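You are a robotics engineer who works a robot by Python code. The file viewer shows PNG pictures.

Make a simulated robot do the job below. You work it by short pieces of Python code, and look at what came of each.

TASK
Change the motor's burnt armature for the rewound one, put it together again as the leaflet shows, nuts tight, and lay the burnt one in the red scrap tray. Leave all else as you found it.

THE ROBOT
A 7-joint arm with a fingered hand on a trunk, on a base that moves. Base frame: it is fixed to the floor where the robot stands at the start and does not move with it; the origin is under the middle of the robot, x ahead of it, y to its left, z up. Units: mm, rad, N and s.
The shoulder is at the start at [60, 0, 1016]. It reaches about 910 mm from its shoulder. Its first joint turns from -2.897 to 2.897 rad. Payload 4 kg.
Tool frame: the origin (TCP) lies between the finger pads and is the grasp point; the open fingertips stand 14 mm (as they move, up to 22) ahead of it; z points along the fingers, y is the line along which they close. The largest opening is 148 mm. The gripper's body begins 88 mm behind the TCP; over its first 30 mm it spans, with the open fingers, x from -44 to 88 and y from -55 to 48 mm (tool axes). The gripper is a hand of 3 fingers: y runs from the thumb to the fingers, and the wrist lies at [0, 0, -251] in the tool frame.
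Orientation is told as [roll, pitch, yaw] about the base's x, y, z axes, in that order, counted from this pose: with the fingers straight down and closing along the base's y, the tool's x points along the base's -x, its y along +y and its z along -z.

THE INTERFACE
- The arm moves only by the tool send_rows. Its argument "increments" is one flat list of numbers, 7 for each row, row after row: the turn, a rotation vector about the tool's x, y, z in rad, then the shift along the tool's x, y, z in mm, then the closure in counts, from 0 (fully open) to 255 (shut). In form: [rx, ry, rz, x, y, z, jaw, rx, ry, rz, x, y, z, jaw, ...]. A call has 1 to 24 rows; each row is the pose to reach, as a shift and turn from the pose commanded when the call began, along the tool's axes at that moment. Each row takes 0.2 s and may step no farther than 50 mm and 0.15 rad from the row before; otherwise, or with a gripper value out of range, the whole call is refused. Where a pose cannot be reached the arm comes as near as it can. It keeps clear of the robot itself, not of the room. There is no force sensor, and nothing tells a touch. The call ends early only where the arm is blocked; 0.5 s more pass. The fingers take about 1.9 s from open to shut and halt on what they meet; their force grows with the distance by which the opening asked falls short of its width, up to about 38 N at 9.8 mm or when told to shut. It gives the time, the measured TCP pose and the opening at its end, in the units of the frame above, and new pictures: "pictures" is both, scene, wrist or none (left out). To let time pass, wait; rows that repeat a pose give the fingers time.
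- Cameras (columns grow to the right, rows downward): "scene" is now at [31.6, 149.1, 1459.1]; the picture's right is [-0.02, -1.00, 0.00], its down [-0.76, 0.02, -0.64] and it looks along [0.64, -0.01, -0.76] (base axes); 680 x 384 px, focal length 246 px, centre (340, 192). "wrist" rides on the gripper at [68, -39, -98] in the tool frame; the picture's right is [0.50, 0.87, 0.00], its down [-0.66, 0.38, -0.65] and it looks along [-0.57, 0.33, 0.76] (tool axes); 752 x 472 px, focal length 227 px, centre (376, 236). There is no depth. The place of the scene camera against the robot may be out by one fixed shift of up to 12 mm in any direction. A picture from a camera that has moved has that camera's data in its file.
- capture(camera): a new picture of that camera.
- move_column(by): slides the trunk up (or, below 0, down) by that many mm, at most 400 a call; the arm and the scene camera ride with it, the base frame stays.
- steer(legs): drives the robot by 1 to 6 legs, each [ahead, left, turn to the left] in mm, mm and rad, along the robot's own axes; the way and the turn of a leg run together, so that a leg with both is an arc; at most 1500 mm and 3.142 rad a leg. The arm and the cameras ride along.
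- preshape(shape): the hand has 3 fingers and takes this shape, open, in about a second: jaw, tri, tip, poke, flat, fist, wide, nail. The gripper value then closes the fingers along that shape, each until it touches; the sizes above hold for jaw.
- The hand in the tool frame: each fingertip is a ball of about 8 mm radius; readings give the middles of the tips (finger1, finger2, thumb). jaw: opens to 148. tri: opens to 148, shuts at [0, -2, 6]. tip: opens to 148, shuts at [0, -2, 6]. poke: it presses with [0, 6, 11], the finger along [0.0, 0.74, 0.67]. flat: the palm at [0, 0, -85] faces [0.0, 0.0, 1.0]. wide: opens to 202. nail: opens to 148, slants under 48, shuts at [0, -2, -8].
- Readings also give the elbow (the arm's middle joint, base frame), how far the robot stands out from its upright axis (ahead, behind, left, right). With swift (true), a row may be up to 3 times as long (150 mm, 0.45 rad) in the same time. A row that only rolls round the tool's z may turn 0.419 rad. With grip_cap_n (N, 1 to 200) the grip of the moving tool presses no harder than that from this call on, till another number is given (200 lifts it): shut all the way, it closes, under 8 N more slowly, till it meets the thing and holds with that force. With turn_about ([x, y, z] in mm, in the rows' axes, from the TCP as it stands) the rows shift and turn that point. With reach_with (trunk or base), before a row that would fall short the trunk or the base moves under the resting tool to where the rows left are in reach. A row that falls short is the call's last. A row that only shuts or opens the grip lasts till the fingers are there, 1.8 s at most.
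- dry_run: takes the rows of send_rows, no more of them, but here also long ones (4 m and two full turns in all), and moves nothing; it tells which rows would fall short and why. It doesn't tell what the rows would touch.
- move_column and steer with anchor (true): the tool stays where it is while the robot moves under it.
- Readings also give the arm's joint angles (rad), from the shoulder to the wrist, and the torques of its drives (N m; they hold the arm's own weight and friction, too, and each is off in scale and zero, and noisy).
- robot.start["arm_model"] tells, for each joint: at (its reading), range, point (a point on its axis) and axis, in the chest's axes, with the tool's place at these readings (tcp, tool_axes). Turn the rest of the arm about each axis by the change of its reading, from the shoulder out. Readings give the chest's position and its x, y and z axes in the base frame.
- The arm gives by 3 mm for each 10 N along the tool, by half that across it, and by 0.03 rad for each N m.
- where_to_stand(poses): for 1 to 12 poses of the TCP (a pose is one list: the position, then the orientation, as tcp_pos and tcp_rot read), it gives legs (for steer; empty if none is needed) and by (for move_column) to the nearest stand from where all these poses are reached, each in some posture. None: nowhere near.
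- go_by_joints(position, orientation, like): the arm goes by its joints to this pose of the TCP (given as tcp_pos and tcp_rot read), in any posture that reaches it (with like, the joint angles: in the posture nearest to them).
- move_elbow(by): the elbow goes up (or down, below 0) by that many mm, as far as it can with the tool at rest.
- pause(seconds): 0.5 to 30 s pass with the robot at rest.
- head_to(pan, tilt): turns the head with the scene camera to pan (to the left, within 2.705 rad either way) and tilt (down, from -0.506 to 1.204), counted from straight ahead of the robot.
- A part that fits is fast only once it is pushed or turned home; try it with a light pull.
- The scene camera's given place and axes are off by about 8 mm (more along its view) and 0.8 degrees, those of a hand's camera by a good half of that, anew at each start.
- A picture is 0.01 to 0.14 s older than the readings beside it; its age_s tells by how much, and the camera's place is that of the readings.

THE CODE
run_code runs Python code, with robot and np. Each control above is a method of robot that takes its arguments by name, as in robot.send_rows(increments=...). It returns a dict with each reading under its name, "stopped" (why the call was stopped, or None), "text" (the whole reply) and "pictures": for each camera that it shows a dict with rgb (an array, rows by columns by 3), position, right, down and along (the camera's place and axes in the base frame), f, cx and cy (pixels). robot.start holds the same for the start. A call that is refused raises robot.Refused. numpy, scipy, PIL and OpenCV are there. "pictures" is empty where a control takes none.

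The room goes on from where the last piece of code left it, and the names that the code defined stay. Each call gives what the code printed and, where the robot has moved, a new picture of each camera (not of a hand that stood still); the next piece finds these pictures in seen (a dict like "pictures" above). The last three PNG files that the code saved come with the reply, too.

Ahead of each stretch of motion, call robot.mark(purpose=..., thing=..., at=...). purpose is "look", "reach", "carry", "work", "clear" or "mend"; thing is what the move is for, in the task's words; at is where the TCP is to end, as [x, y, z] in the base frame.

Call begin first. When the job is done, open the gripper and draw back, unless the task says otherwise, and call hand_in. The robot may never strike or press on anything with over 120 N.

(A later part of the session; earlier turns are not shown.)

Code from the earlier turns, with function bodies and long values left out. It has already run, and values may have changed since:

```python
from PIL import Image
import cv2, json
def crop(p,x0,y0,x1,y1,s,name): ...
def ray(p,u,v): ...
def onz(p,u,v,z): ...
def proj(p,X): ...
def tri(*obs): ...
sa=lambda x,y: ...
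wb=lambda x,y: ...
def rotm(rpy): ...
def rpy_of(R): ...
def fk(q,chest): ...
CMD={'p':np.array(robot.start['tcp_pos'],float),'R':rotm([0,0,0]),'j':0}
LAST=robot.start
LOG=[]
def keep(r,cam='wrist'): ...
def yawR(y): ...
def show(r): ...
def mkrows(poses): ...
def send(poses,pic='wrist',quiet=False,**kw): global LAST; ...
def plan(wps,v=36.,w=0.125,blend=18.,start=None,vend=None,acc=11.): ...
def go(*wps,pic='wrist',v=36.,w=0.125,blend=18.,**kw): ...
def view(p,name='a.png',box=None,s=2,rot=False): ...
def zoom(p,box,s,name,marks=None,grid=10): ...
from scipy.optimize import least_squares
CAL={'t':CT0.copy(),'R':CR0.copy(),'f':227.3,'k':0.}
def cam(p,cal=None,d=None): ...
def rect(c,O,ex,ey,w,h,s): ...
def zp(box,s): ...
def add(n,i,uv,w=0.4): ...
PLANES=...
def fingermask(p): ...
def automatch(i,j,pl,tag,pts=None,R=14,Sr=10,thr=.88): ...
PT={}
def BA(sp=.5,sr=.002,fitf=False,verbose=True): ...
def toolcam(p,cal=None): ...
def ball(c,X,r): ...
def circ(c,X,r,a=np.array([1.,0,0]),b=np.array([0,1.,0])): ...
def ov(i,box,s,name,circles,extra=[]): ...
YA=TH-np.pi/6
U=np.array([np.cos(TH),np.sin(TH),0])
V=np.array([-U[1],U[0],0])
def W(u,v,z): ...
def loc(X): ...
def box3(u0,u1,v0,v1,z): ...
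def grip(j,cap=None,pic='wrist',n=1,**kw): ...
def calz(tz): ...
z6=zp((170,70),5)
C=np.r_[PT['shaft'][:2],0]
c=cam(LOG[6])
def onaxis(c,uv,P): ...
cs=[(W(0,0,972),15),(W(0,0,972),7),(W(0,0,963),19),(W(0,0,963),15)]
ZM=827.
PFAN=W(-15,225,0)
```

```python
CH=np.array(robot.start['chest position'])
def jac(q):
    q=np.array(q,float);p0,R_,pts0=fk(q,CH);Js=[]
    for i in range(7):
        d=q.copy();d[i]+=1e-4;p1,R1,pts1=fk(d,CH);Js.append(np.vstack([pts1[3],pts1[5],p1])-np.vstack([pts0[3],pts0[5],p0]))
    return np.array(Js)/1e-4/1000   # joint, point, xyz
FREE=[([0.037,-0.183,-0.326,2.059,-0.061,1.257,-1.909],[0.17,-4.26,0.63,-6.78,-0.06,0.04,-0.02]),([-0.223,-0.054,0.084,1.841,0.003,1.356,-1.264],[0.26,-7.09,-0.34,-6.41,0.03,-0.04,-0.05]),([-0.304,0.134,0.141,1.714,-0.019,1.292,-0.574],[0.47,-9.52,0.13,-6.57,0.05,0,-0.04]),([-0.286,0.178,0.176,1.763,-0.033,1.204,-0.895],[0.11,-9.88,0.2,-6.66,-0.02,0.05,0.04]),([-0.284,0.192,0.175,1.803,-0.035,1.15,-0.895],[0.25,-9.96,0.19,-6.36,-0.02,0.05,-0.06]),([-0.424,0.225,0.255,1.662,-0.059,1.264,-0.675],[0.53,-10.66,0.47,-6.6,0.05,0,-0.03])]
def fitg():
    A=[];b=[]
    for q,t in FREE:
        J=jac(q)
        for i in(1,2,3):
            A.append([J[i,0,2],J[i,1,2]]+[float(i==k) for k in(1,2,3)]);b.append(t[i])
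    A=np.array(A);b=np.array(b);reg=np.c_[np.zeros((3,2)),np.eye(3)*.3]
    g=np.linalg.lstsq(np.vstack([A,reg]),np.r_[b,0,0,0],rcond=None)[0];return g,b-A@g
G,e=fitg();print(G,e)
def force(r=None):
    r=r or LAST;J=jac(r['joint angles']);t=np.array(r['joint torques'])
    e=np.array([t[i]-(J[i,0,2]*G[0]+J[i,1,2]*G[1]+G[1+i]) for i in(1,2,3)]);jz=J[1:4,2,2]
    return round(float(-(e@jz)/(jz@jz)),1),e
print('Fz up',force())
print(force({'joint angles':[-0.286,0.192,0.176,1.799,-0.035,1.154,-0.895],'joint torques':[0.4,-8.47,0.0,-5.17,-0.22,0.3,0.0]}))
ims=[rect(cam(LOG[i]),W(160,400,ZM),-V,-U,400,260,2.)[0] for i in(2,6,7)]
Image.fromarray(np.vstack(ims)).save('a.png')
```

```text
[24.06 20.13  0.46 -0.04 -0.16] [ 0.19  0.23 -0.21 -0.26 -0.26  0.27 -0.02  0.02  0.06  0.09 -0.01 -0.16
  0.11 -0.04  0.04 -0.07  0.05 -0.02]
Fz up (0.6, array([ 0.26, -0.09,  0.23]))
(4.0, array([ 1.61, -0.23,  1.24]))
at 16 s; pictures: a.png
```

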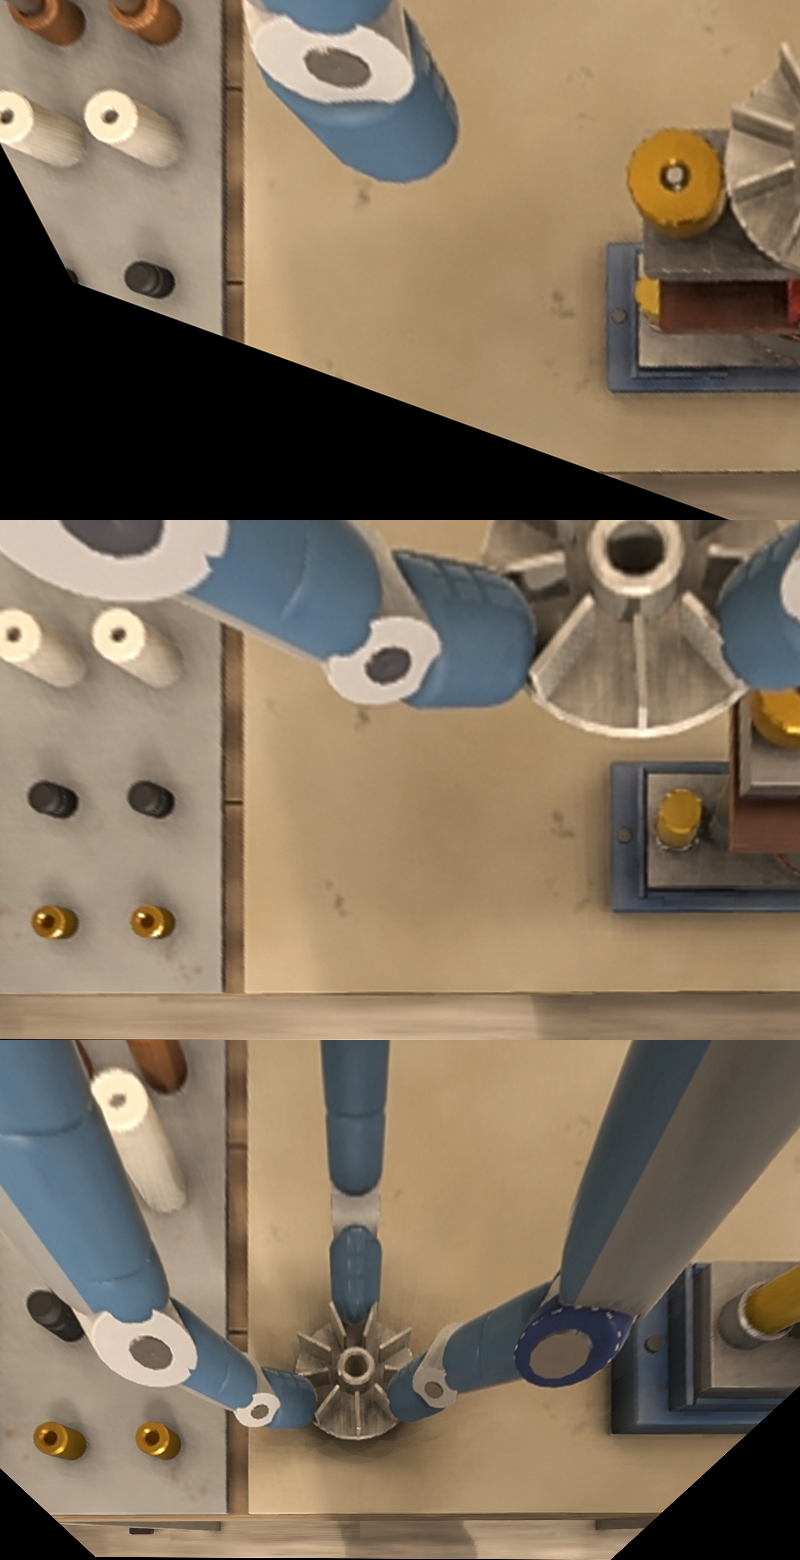

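```python
def step(d,j=None,pic='wrist',n=1,**kw):
    p=CMD['p']+np.array(d,float);p0=CMD['p'].copy();j=CMD['j'] if j is None else j
    r=send([(p0+(p-p0)*(k+1)/n,CMD['R'],j) for k in range(n)],pic=pic,**kw);print(' Fz',force());return r
r=step([0,0,-2.5])
def diff(i,j,box,s=5,name='a.png'):
    x0,y0,x1,y1=box
    a=np.hstack([LOG[k]['rgb'][y0:y1,x0:x1] for k in(i,j)]);Image.fromarray(cv2.resize(a,None,fx=s,fy=s,interpolation=cv2.INTER_CUBIC)).save(name)
diff(-2,-1,(300,130,460,280))
```

```text
t 16.2 pos [345.3, 385.2, 847.1] rot [-0.001, 0.0, -0.205] w 39.6 stop None 
 cmd [345.37 383.72 845.5 ] [0.0, 0.0, -0.205] 255.0 tips [[24.9, 12.6, 5.8], [-23.3, 12.8, 6.6], [-0.2, -26.6, 5.3]] 
 q [-0.709, 0.578, 0.295, 1.724, -0.209, 0.869, -0.274] tau [-0.05, -12.72, 1.26, -4.85, -0.07, -0.09, 0.03]
 pic 8
 Fz (2.7, array([1.34, 0.01, 0.66]))
at 16 s; pictures: scene, wrist, a.png
```

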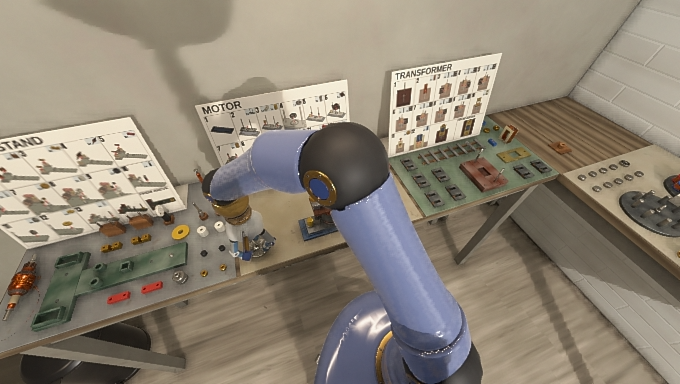

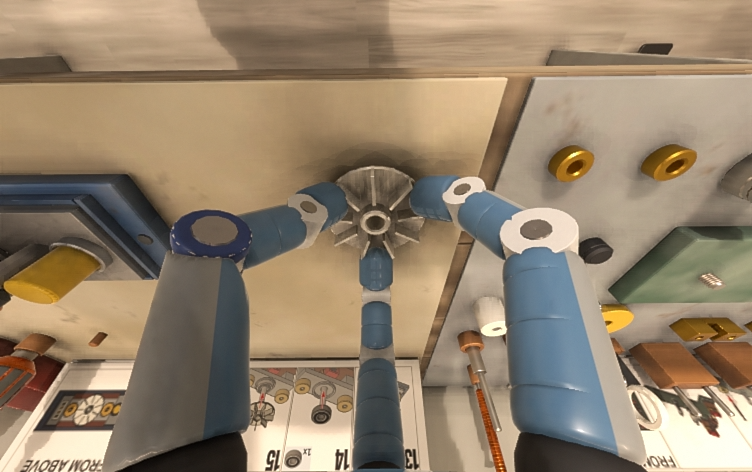

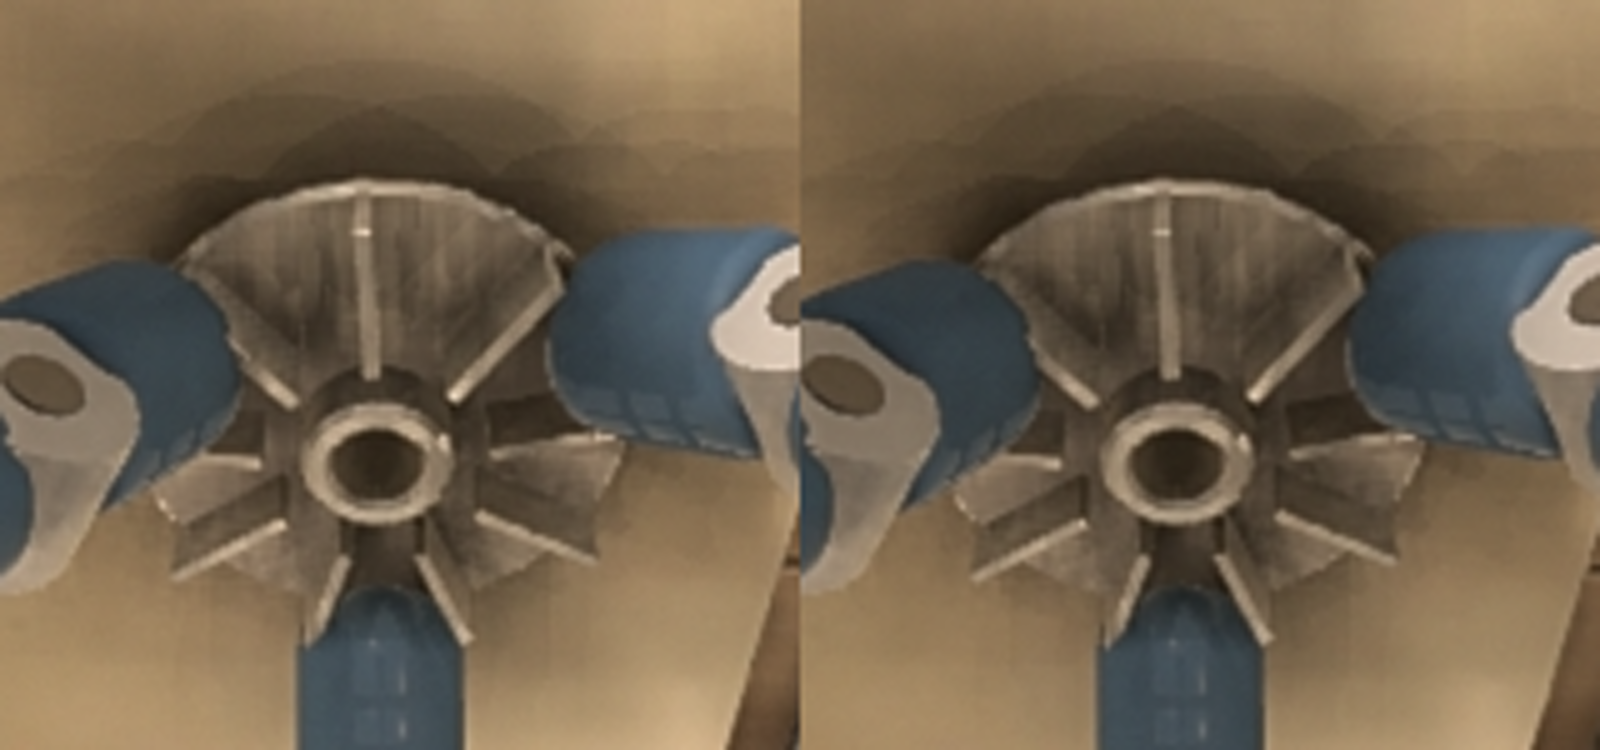

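```python
FREE.append(([-0.707,0.574,0.297,1.724,-0.208,0.873,-0.274],[0.24,-13.76,1.16,-5.29,-0.09,-0.02,-0.02]));G,e=fitg()
PARK={'fan':dict(p=np.r_[PFAN[:2],846.5],yaw=YA)}
robot.mark(purpose='clear',thing='fan of the motor',at=(PFAN+[0,0,880]).tolist())
r=send([(PFAN+[0,0,846.5],CMD['R'],150)],pic=None)
r=go((PFAN+[0,0,885],YA,150),v=20)
zoom(LOG[-1],(280,100,480,280),5,'a.png',grid=20)
```

```text
t 17.2 pos [345.3, 385.3, 846.8] rot [-0.001, 0.0, -0.205] w 62.6 stop None 
 cmd [345.37 383.72 846.5 ] [0.0, 0.0, -0.205] 150 tips [[33.6, 18.6, 6.1], [-33.8, 18.6, 5.7], [0.7, -38.6, 6.9]] 
 q [-0.709, 0.578, 0.295, 1.724, -0.209, 0.869, -0.274] tau [0.04, -13.94, 1.19, -5.69, -0.01, 0.06, 0.01]
t 18.3 pos [345.5, 383.5, 886.0] rot [0.001, 0.0, -0.205] w 62.3 stop None 
 cmd [345.37 383.72 885.  ] [0.0, 0.0, -0.205] 150.0 tips [[33.6, 18.6, 6.1], [-33.8, 18.6, 5.7], [0.7, -38.6, 6.9]] 
 q [-0.695, 0.517, 0.312, 1.691, -0.185, 0.962, -0.291] tau [0.24, -12.8, 1.4, -6.18, 0.03, 0.12, -0.02]
 pic 9
at 18 s; pictures: scene, wrist, a.png
```

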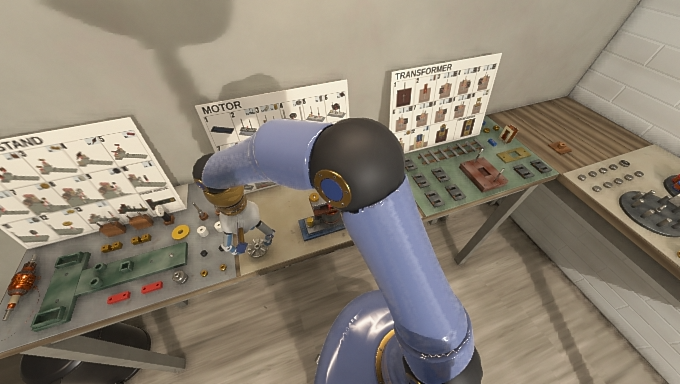

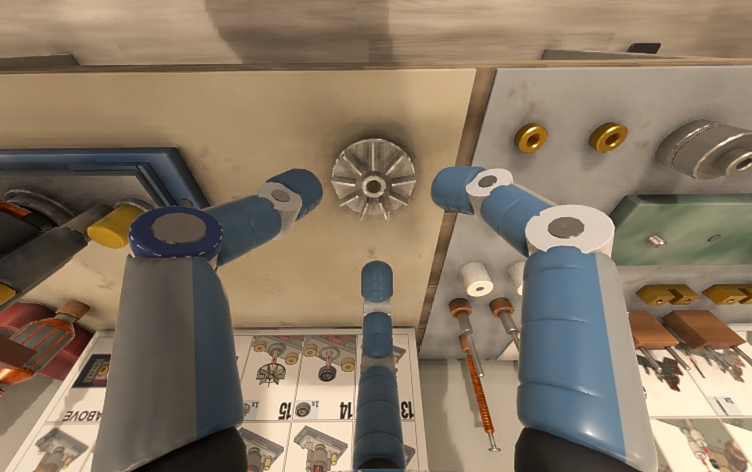

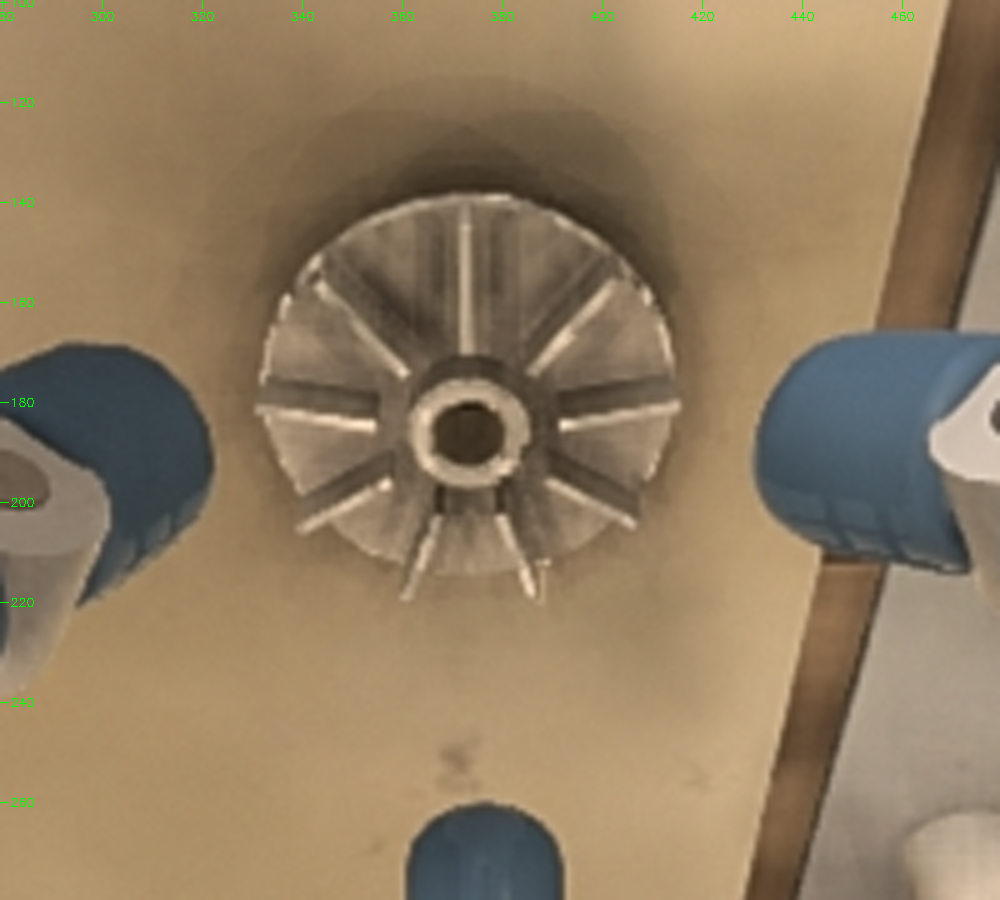

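```python
def fplane(p,uv,az,off):
    c=toolcam(p);o,d=ray(c,*uv);e=np.array([np.cos(az),np.sin(az),0]);n=np.array([-e[1],e[0],0]);n*=np.sign(n@o)
    X=o+d*(off-o@n)/(d@n);return np.array([X@e,X[2]])
A1=np.pi/6;AT=-np.pi/2
for i,p1,pt,q1,qt in[(2,(571,153.5),(180,154),(605,227),(154,228)),(9,(488,181),(280,196),(567,227),(176,229)),(8,(461.5,188.5),(308,206),(536,230),(215,231))]:
    p=LOG[i];print(i,'tips r',np.hypot(*p['tips'][:,:2].T),'f1 pin',fplane(p,p1,A1,9),'th pin',fplane(p,pt,AT,9),'knuckle',fplane(p,q1,A1,12),fplane(p,qt,AT,12))
def capsule(c,a,b,r,n=4): return [ball(c,np.array(a)+(np.array(b)-np.array(a))*t,r) for t in np.linspace(0,1,n)]
p=LOG[9];c=toolcam(p);ms=[]
for t in p['tips']:
    e=np.r_[t[:2]/np.hypot(*t[:2]),0];ms+=[ball(c,t,8)]
zoom(p,(240,150,520,330),5,'a.png',ms,grid=20)
```

```text
2 tips r [82.11 81.1  82.  ] f1 pin [ 76.95 -19.2 ] th pin [ 78.91 -19.71] knuckle [ 64.5  -52.63] [ 65.58 -52.46]
9 tips r [38.4  38.58 38.61] f1 pin [ 52.54 -14.17] th pin [ 47.21 -19.42] knuckle [ 59.   -49.15] [ 62.28 -50.82]
8 tips r [27.91 26.58 26.6 ] f1 pin [ 43.25 -11.4 ] th pin [ 36.84 -18.29] knuckle [ 53.28 -46.76] [ 55.58 -47.59]
at 18 s; pictures: a.png
```

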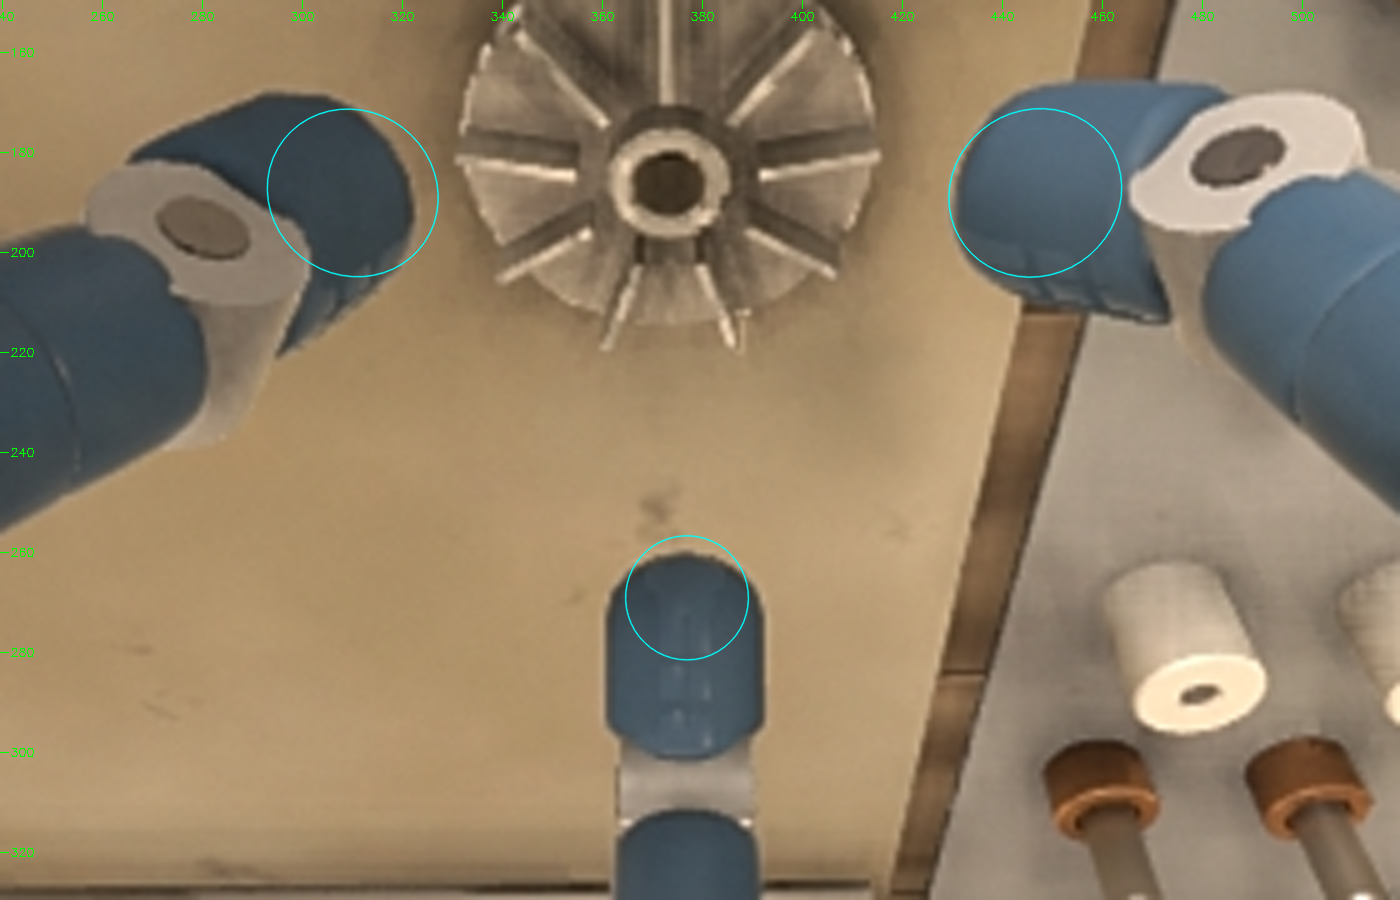

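```python
print(C)
C=np.array([430.0,175.0,0.])
robot.mark(purpose='reach',thing='top bearing',at=W(0,0,990).tolist())
r=go((W(-8,170,1000),YA,175),(W(0,50,1028),YA,192),(W(0,0,1026),YA,192),(W(0,0,992),YA,192,14),blend=40)
c=toolcam(LOG[-1])
zoom(LOG[-1],(270,130,490,290),6,'a.png',[ball(c,t,8) for t in LOG[-1]['tips']],grid=20)
```

```text
[430.18 174.77   0.  ]
t 21.5 pos [430.5, 176.0, 991.4] rot [-0.001, 0.0, -0.205] w 35.8 stop None 
 cmd [430. 175. 992.] [0.0, 0.0, -0.205] 192.0 tips [[22.5, 13.0, 6.2], [-23.1, 12.9, 5.5], [-0.3, -25.4, 5.7]] 
 q [-0.258, 0.194, 0.209, 1.794, -0.042, 1.157, -0.887] tau [-0.46, -10.3, 0.53, -6.23, 0.0, 0.02, 0.02]
 pic 10
at 22 s; pictures: scene, wrist, a.png
```

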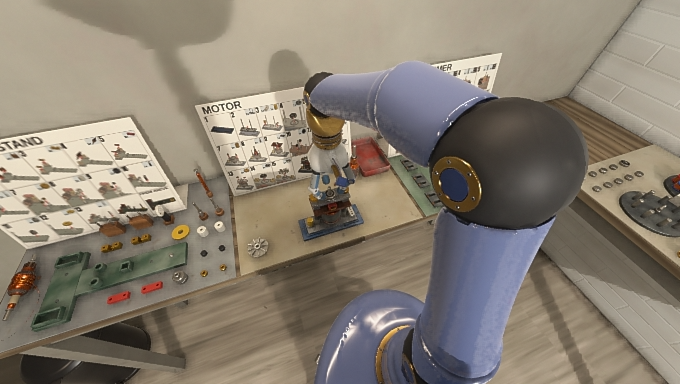

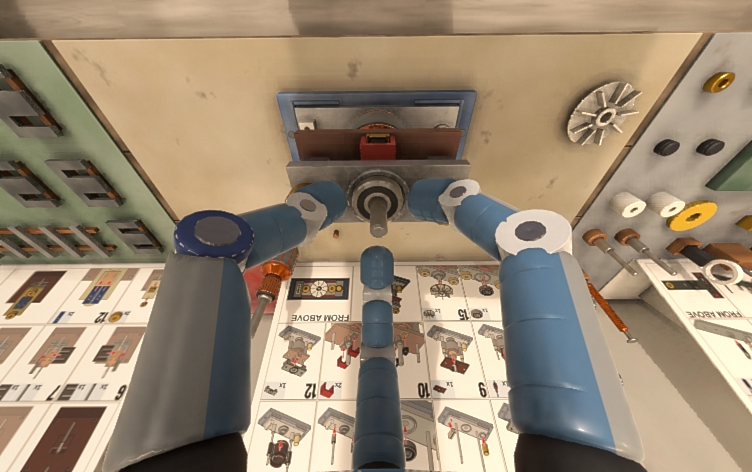

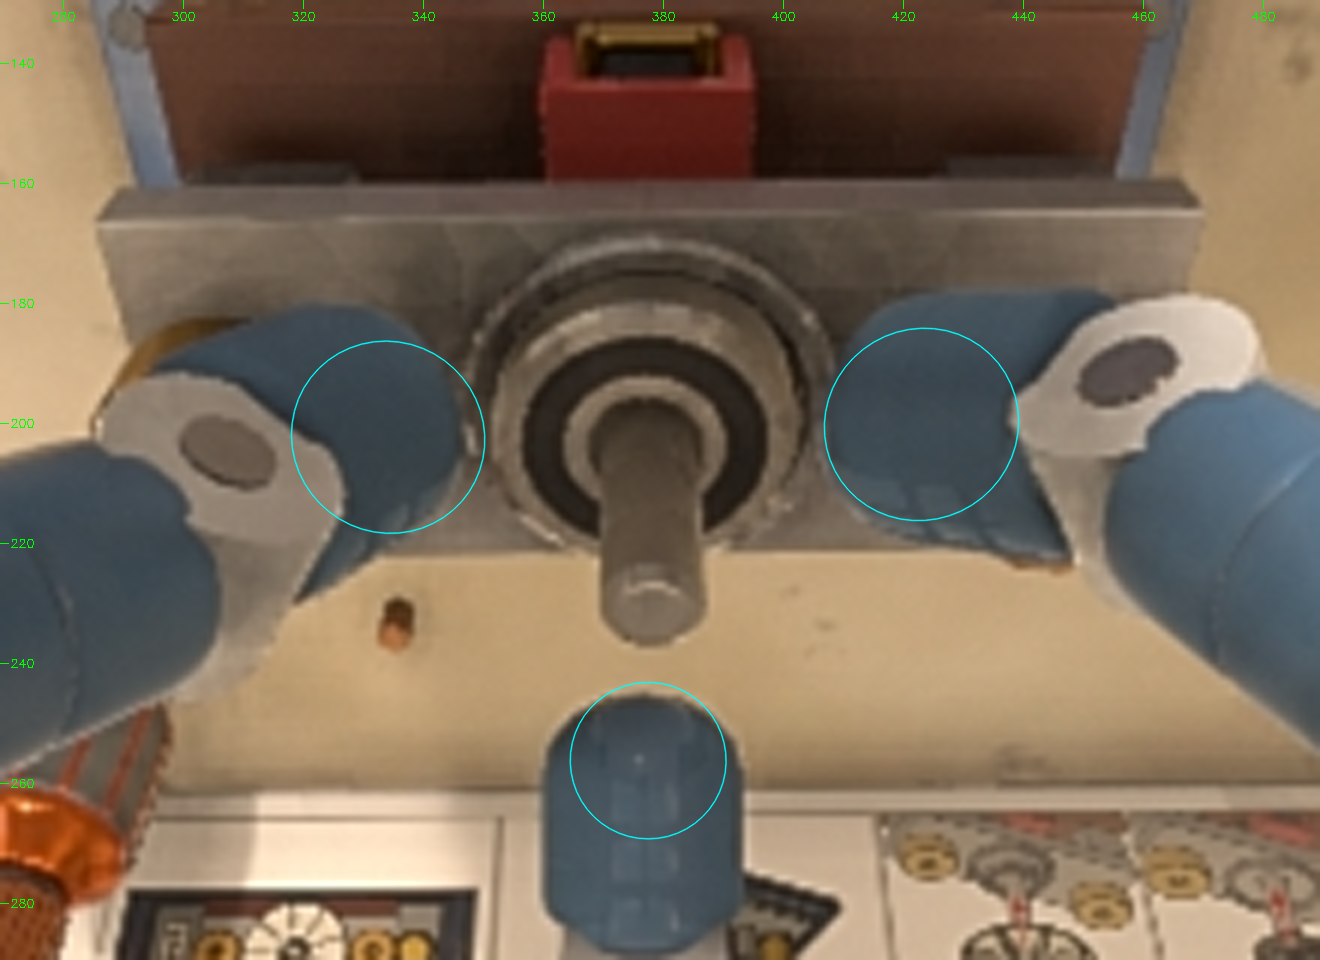

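```python
robot.mark(purpose='reach',thing='top bearing',at=W(0,0,975).tolist())
r=go((W(0,0,975),YA,192),v=7);f=force();print(f)
if f[0]<6:
    r=grip(255,12);print(force())
c=toolcam(LOG[-1])
zoom(LOG[-1],(270,130,490,290),6,'a.png',[ball(c,t,8) for t in LOG[-1]['tips']],grid=20)
```

```text
t 22.6 pos [431.4, 174.4, 975.9] rot [-0.001, 0.001, -0.205] w 36.3 stop None 
 cmd [430. 175. 975.] [0.0, 0.0, -0.205] 192.0 tips [[22.5, 13.0, 6.2], [-23.1, 12.9, 5.5], [-0.3, -25.4, 5.7]] 
 q [-0.258, 0.211, 0.208, 1.827, -0.047, 1.108, -0.885] tau [-0.02, -10.17, 0.27, -6.15, -0.19, -0.06, 0.03]
 pic 11
(0.1, array([-0.03, -0.02,  0.13]))
t 24.1 pos [430.9, 175.4, 978.5] rot [0.001, 0.0, -0.205] w 24.1 stop None 
 cmd [430. 175. 975.] [0.0, 0.0, -0.205] 255 tips [[16.2, 9.4, 5.1], [-13.7, 6.4, 3.6], [-0.2, -15.8, 2.9]] 
 q [-0.258, 0.208, 0.209, 1.82, -0.045, 1.115, -0.885] tau [0.59, -5.9, -0.15, -3.48, -0.33, 0.19, -0.05]
 pic 12
(10.0, array([ 4.22, -0.44,  2.82]))
at 24 s; pictures: scene, wrist, a.png
```

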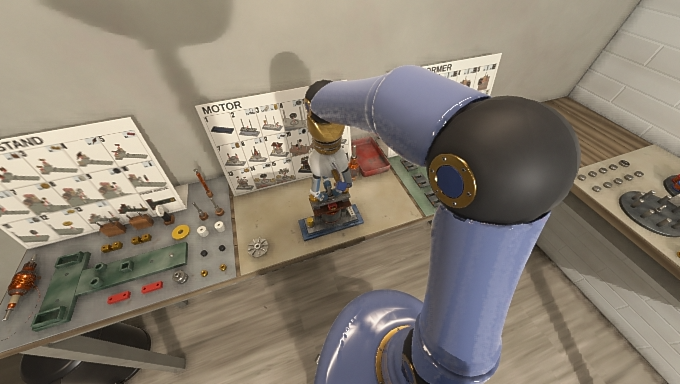

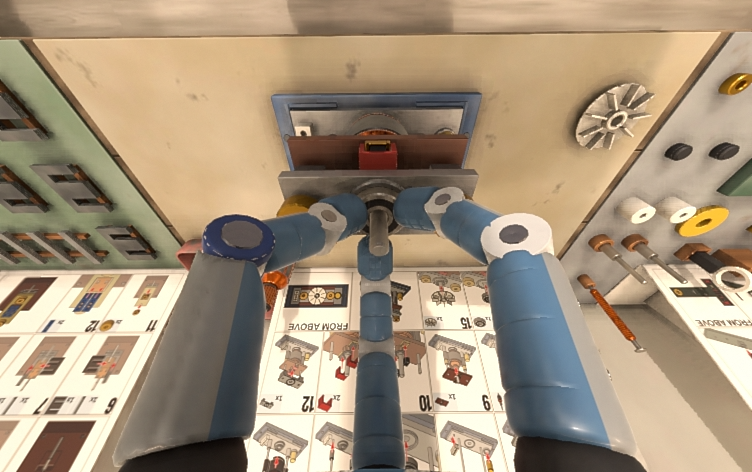

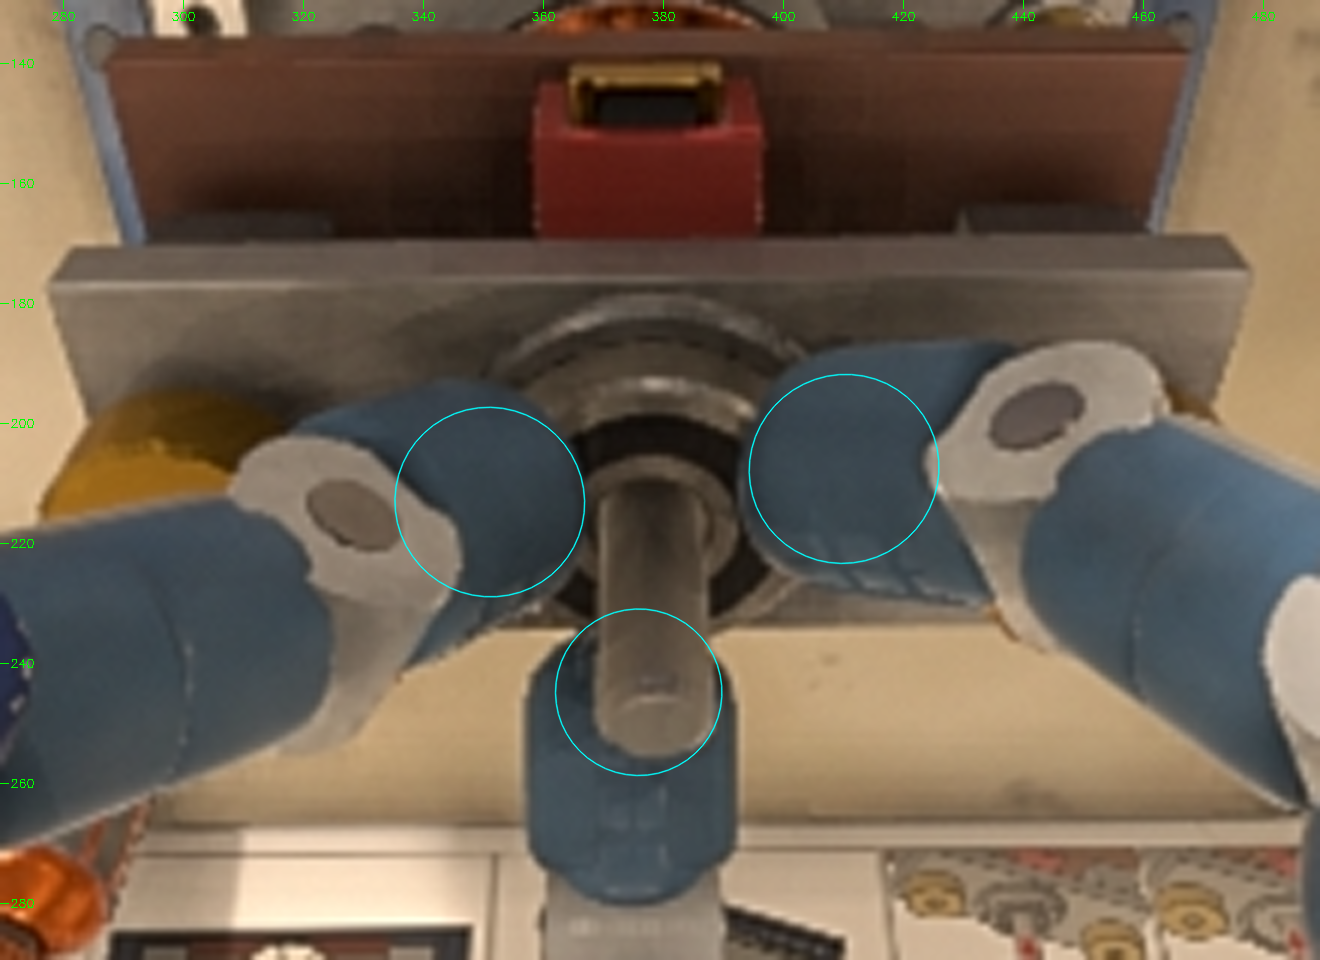

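```python
robot.mark(purpose='mend',thing='top bearing',at=W(0,0,971).tolist())
r=grip(190,pic=None);print(force())
r=step([0,0,-4],n=2)
c=toolcam(LOG[-1])
zoom(LOG[-1],(270,130,490,290),6,'a.png',[ball(c,t,8) for t in LOG[-1]['tips']],grid=20)
```

```text
t 25.1 pos [432.0, 174.3, 974.9] rot [-0.001, 0.001, -0.205] w 40.0 stop None 
 cmd [430. 175. 975.] [0.0, 0.0, -0.205] 190 tips [[23.6, 13.8, 5.7], [-24.2, 14.0, 6.4], [-0.1, -27.9, 5.9]] 
 q [-0.258, 0.211, 0.208, 1.827, -0.047, 1.108, -0.883] tau [0.24, -10.32, 0.36, -6.16, -0.14, -0.13, -0.02]
(-0.1, array([-0.18,  0.07,  0.12]))
t 25.8 pos [431.5, 174.4, 974.5] rot [0.001, 0.0, -0.205] w 39.0 stop None 
 cmd [430. 175. 971.] [0.0, 0.0, -0.205] 190 tips [[23.6, 13.8, 5.7], [-23.1, 14.0, 5.3], [0.4, -26.9, 5.3]] 
 q [-0.258, 0.213, 0.208, 1.829, -0.047, 1.107, -0.883] tau [0.01, -6.53, 0.38, -4.5, -0.1, -0.09, 0.01]
 pic 13
 Fz (7.8, array([3.63, 0.08, 1.77]))
at 26 s; pictures: scene, wrist, a.png
```

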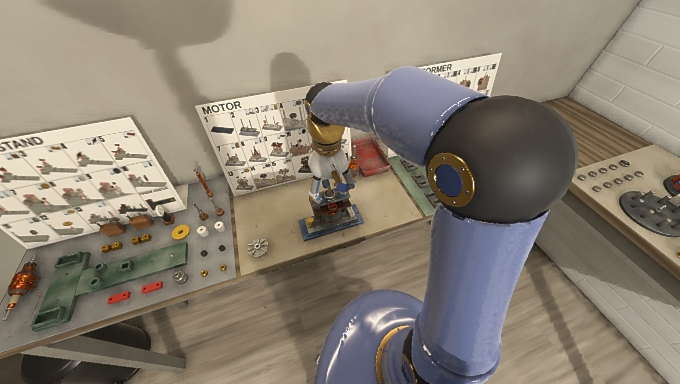

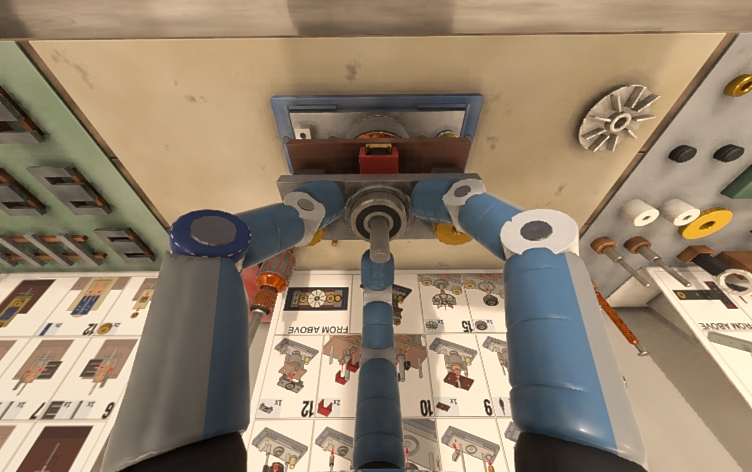

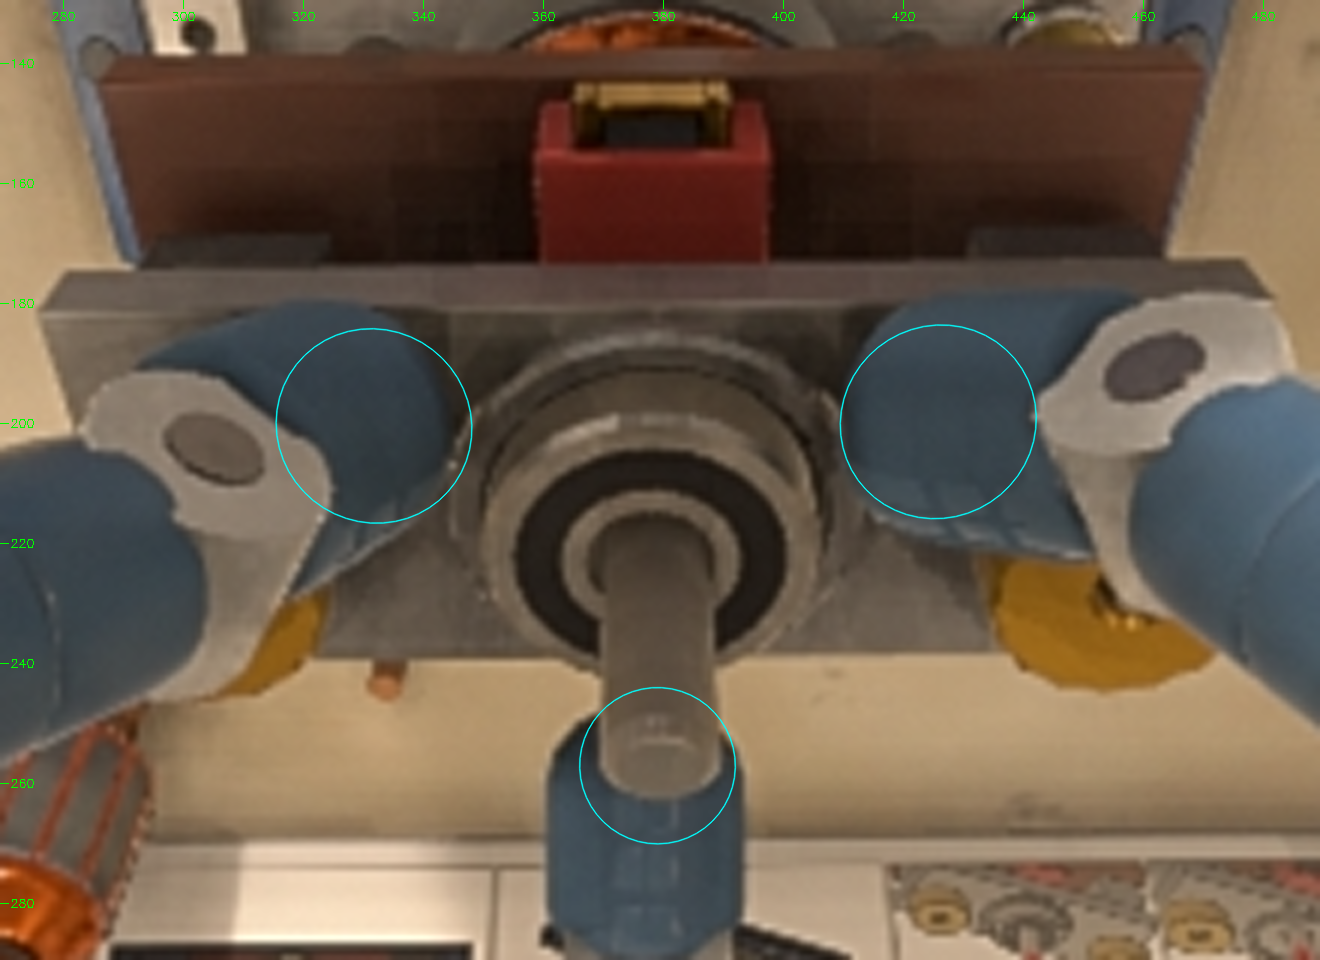

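```python
robot.mark(purpose='mend',thing='top bearing',at=W(0,0,996).tolist())
r=go((W(0,0,996),YA,190),pic=None,v=14)
def preshape(s):
    global LAST
    LAST=robot.preshape(shape=s);CMD['j']=0;show(LAST)
preshape('nail')
r=grip(188)
c=toolcam(LOG[-1])
zoom(LOG[-1],(230,130,530,320),5,'a.png',[ball(c,t,8) for t in LOG[-1]['tips']],grid=20)
```

```text
t 26.9 pos [430.8, 175.4, 996.4] rot [-0.001, 0.0, -0.205] w 38.5 stop None 
 cmd [430. 175. 996.] [0.0, 0.0, -0.205] 190.0 tips [[22.7, 13.3, 5.6], [-23.1, 14.0, 5.3], [0.4, -26.9, 5.3]] 
 q [-0.257, 0.19, 0.211, 1.785, -0.042, 1.171, -0.887] tau [-0.1, -9.35, 0.38, -6.63, -0.04, 0.16, 0.02]
t 27.8 pos [430.9, 175.5, 996.3] rot [-0.001, 0.0, -0.205] w 141.2 stop None 
 cmd [430. 175. 996.] [0.0, 0.0, -0.205] 0 tips [[68.9, 39.7, 7.3], [-69.8, 41.0, 7.3], [0.5, -82.5, 6.0]] 
 q [-0.257, 0.19, 0.211, 1.785, -0.042, 1.171, -0.887] tau [0.0, -10.03, 0.37, -6.62, -0.03, 0.05, 0.0]
t 30.5 pos [430.9, 175.5, 996.3] rot [-0.001, 0.0, -0.205] w 39.8 stop None 
 cmd [430. 175. 996.] [0.0, 0.0, -0.205] 188 tips [[23.6, 12.5, -8.0], [-23.7, 12.7, -8.2], [0.0, -28.6, -8.6]] 
 q [-0.257, 0.19, 0.211, 1.785, -0.042, 1.171, -0.887] tau [0.02, -9.76, 0.54, -6.62, -0.05, 0.05, -0.02]
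 pic 14
at 31 s; pictures: scene, wrist, a.png
```

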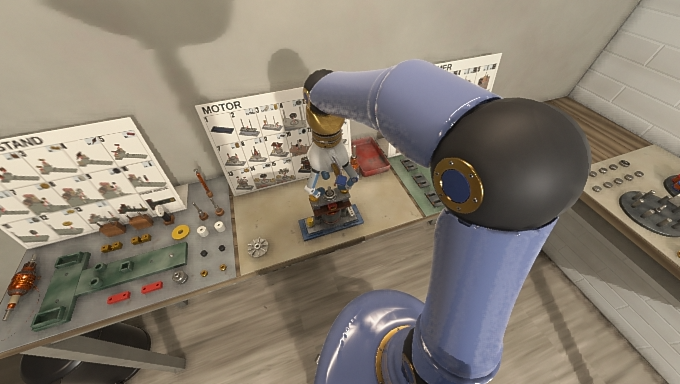

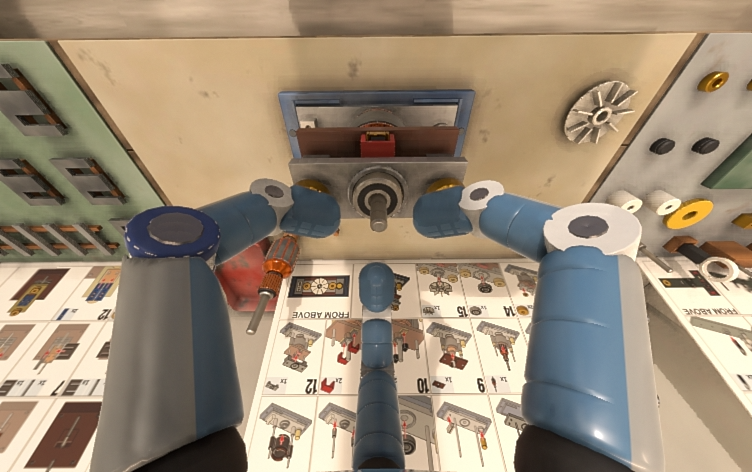

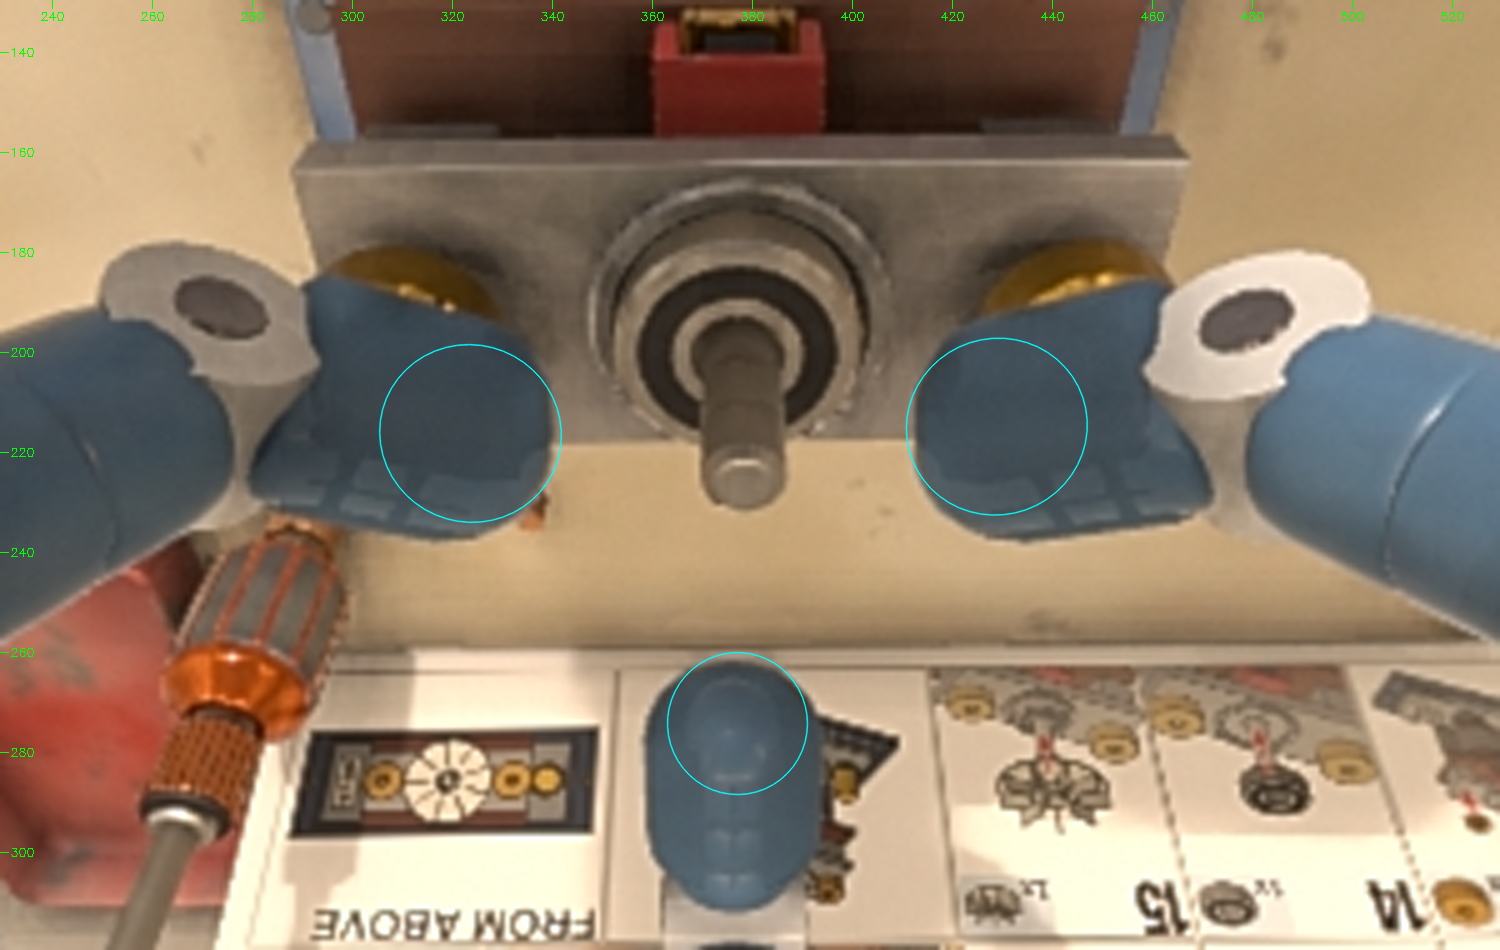

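```python
def edgefit(obs,X0,r0,fix=(),pol=0,win=2.5,arc=None,it=3):
    """fit horizontal circle (x,y,z,r) to image edges; obs: list of (idx, (a0,a1) arc in deg about U or None)"""
    par=np.r_[X0,r0].astype(float)
    for _ in range(it):
        pts=[]
        for i,arcs in obs:
            c=cam(LOG[i]);I=cv2.GaussianBlur(LOG[i]['rgb'].astype(np.float32),(0,0),.6)
            for a0,a1 in (arcs or [(0,360)]):
                for a in np.radians(np.arange(a0,a1,4.)):
                    e=U*np.cos(a)+V*np.sin(a);t_=-U*np.sin(a)+V*np.cos(a);P=par[:3]+par[3]*e
                    u=proj(c,P);tt=proj(c,P+t_*.1)-u;n=np.array([tt[1],-tt[0]]);n/=np.linalg.norm(n)
                    if n@(proj(c,P+e*.1)-u)<0:n=-n
                    s=np.arange(-win,win+.01,.125);q=(u+s[:,None]*n).astype(np.float32)
                    v=cv2.remap(I,q[None,:,0],q[None,:,1],cv2.INTER_CUBIC)[0];g=np.gradient(v,axis=0)
                    g=np.linalg.norm(g,axis=1) if pol==0 else pol*g.sum(1)
                    g=np.convolve(g,np.ones(5)/5,'same');k=g.argmax()
                    if 2<k<len(s)-3 and g[k]>0.6: pts.append((c,a,q[k],n))
        free=[k for k in range(4) if k not in fix]
        def res(x):
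            p=par.copy();p[free]=x
            return np.array([(proj(c,p[:3]+p[3]*(U*np.cos(a)+V*np.sin(a)))-q)@n for c,a,q,n in pts])
        o=least_squares(res,par[free],loss='soft_l1',f_scale=.3);par[free]=o.x
    return par,np.round(np.median(abs(o.fun)),2),len(pts)
for pl in PLANES:
    for i,j in[(3,10),(3,14),(5,13),(6,9)]: print(pl,i,j,automatch(i,j,pl,''))
add('shaft',10,zp((270,130),6)(652,607),.6);add('shaft',14,zp((230,130),5)(744,478),.6)
BA(verbose=False);print(CAL['t'],loc(PT['shaft']),loc(PT['nutL']),loc(PT['nutR']),loc(PT['brFL']),loc(PT['brFR']))
p,e,n=edgefit([(6,[(30,300)]),(10,[(40,320)]),(14,[(40,320)]),(13,[(40,320)])],W(0,0,970),11.5,pol=1);print('seal',loc(p[:3]),p[3],e,n);zb=p[2]
for nm,v in(('R',-41),('L',41)):
    p2,e,n=edgefit([(1,[(-80,80)]),(2,[(-80,80)])]+([(6,[(-100,60)]),(3,[(-80,60)])] if v<0 else []),W(0,v,975.5),12.3);print('nut',nm,loc(p2[:3]),p2[3],e,n)
cs=[(p[:3],p[3]),(p[:3],15),(W(0,0,963),19),(W(0,0,961),19),(W(0,-41,975.5),12.3),(W(0,-41,961),12.3),(W(0,41,975.5),12.3),(W(0,41,961),12.3)]
ov(6,(165,135,340,215),8,'a.png',cs);ov(14,(300,150,460,235),8,'b.png',cs)
```

```text
leaf 3 10 124
leaf 3 14 152
leaf 5 13 114
leaf 6 9 20
mat 3 10 74
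mat 3 14 98
mat 5 13 47
mat 6 9 4
[ 63.73 -39.15 -92.01] [ -0.38  -0.42 994.78] [ -0.57  41.04 974.9 ] [ -0.52 -41.1  976.02] [-20.04  51.49 960.61] [-19.55 -52.07 961.07]
seal [ -0.71  -0.67 971.67] 11.950944916430005 0.25 278
nut R [ -0.68 -40.86 975.51] 12.681304294960068 0.24 147
nut L [ -0.24  41.04 975.1 ] 12.125134790771737 0.3 77
at 31 s; pictures: a.png, b.png
```

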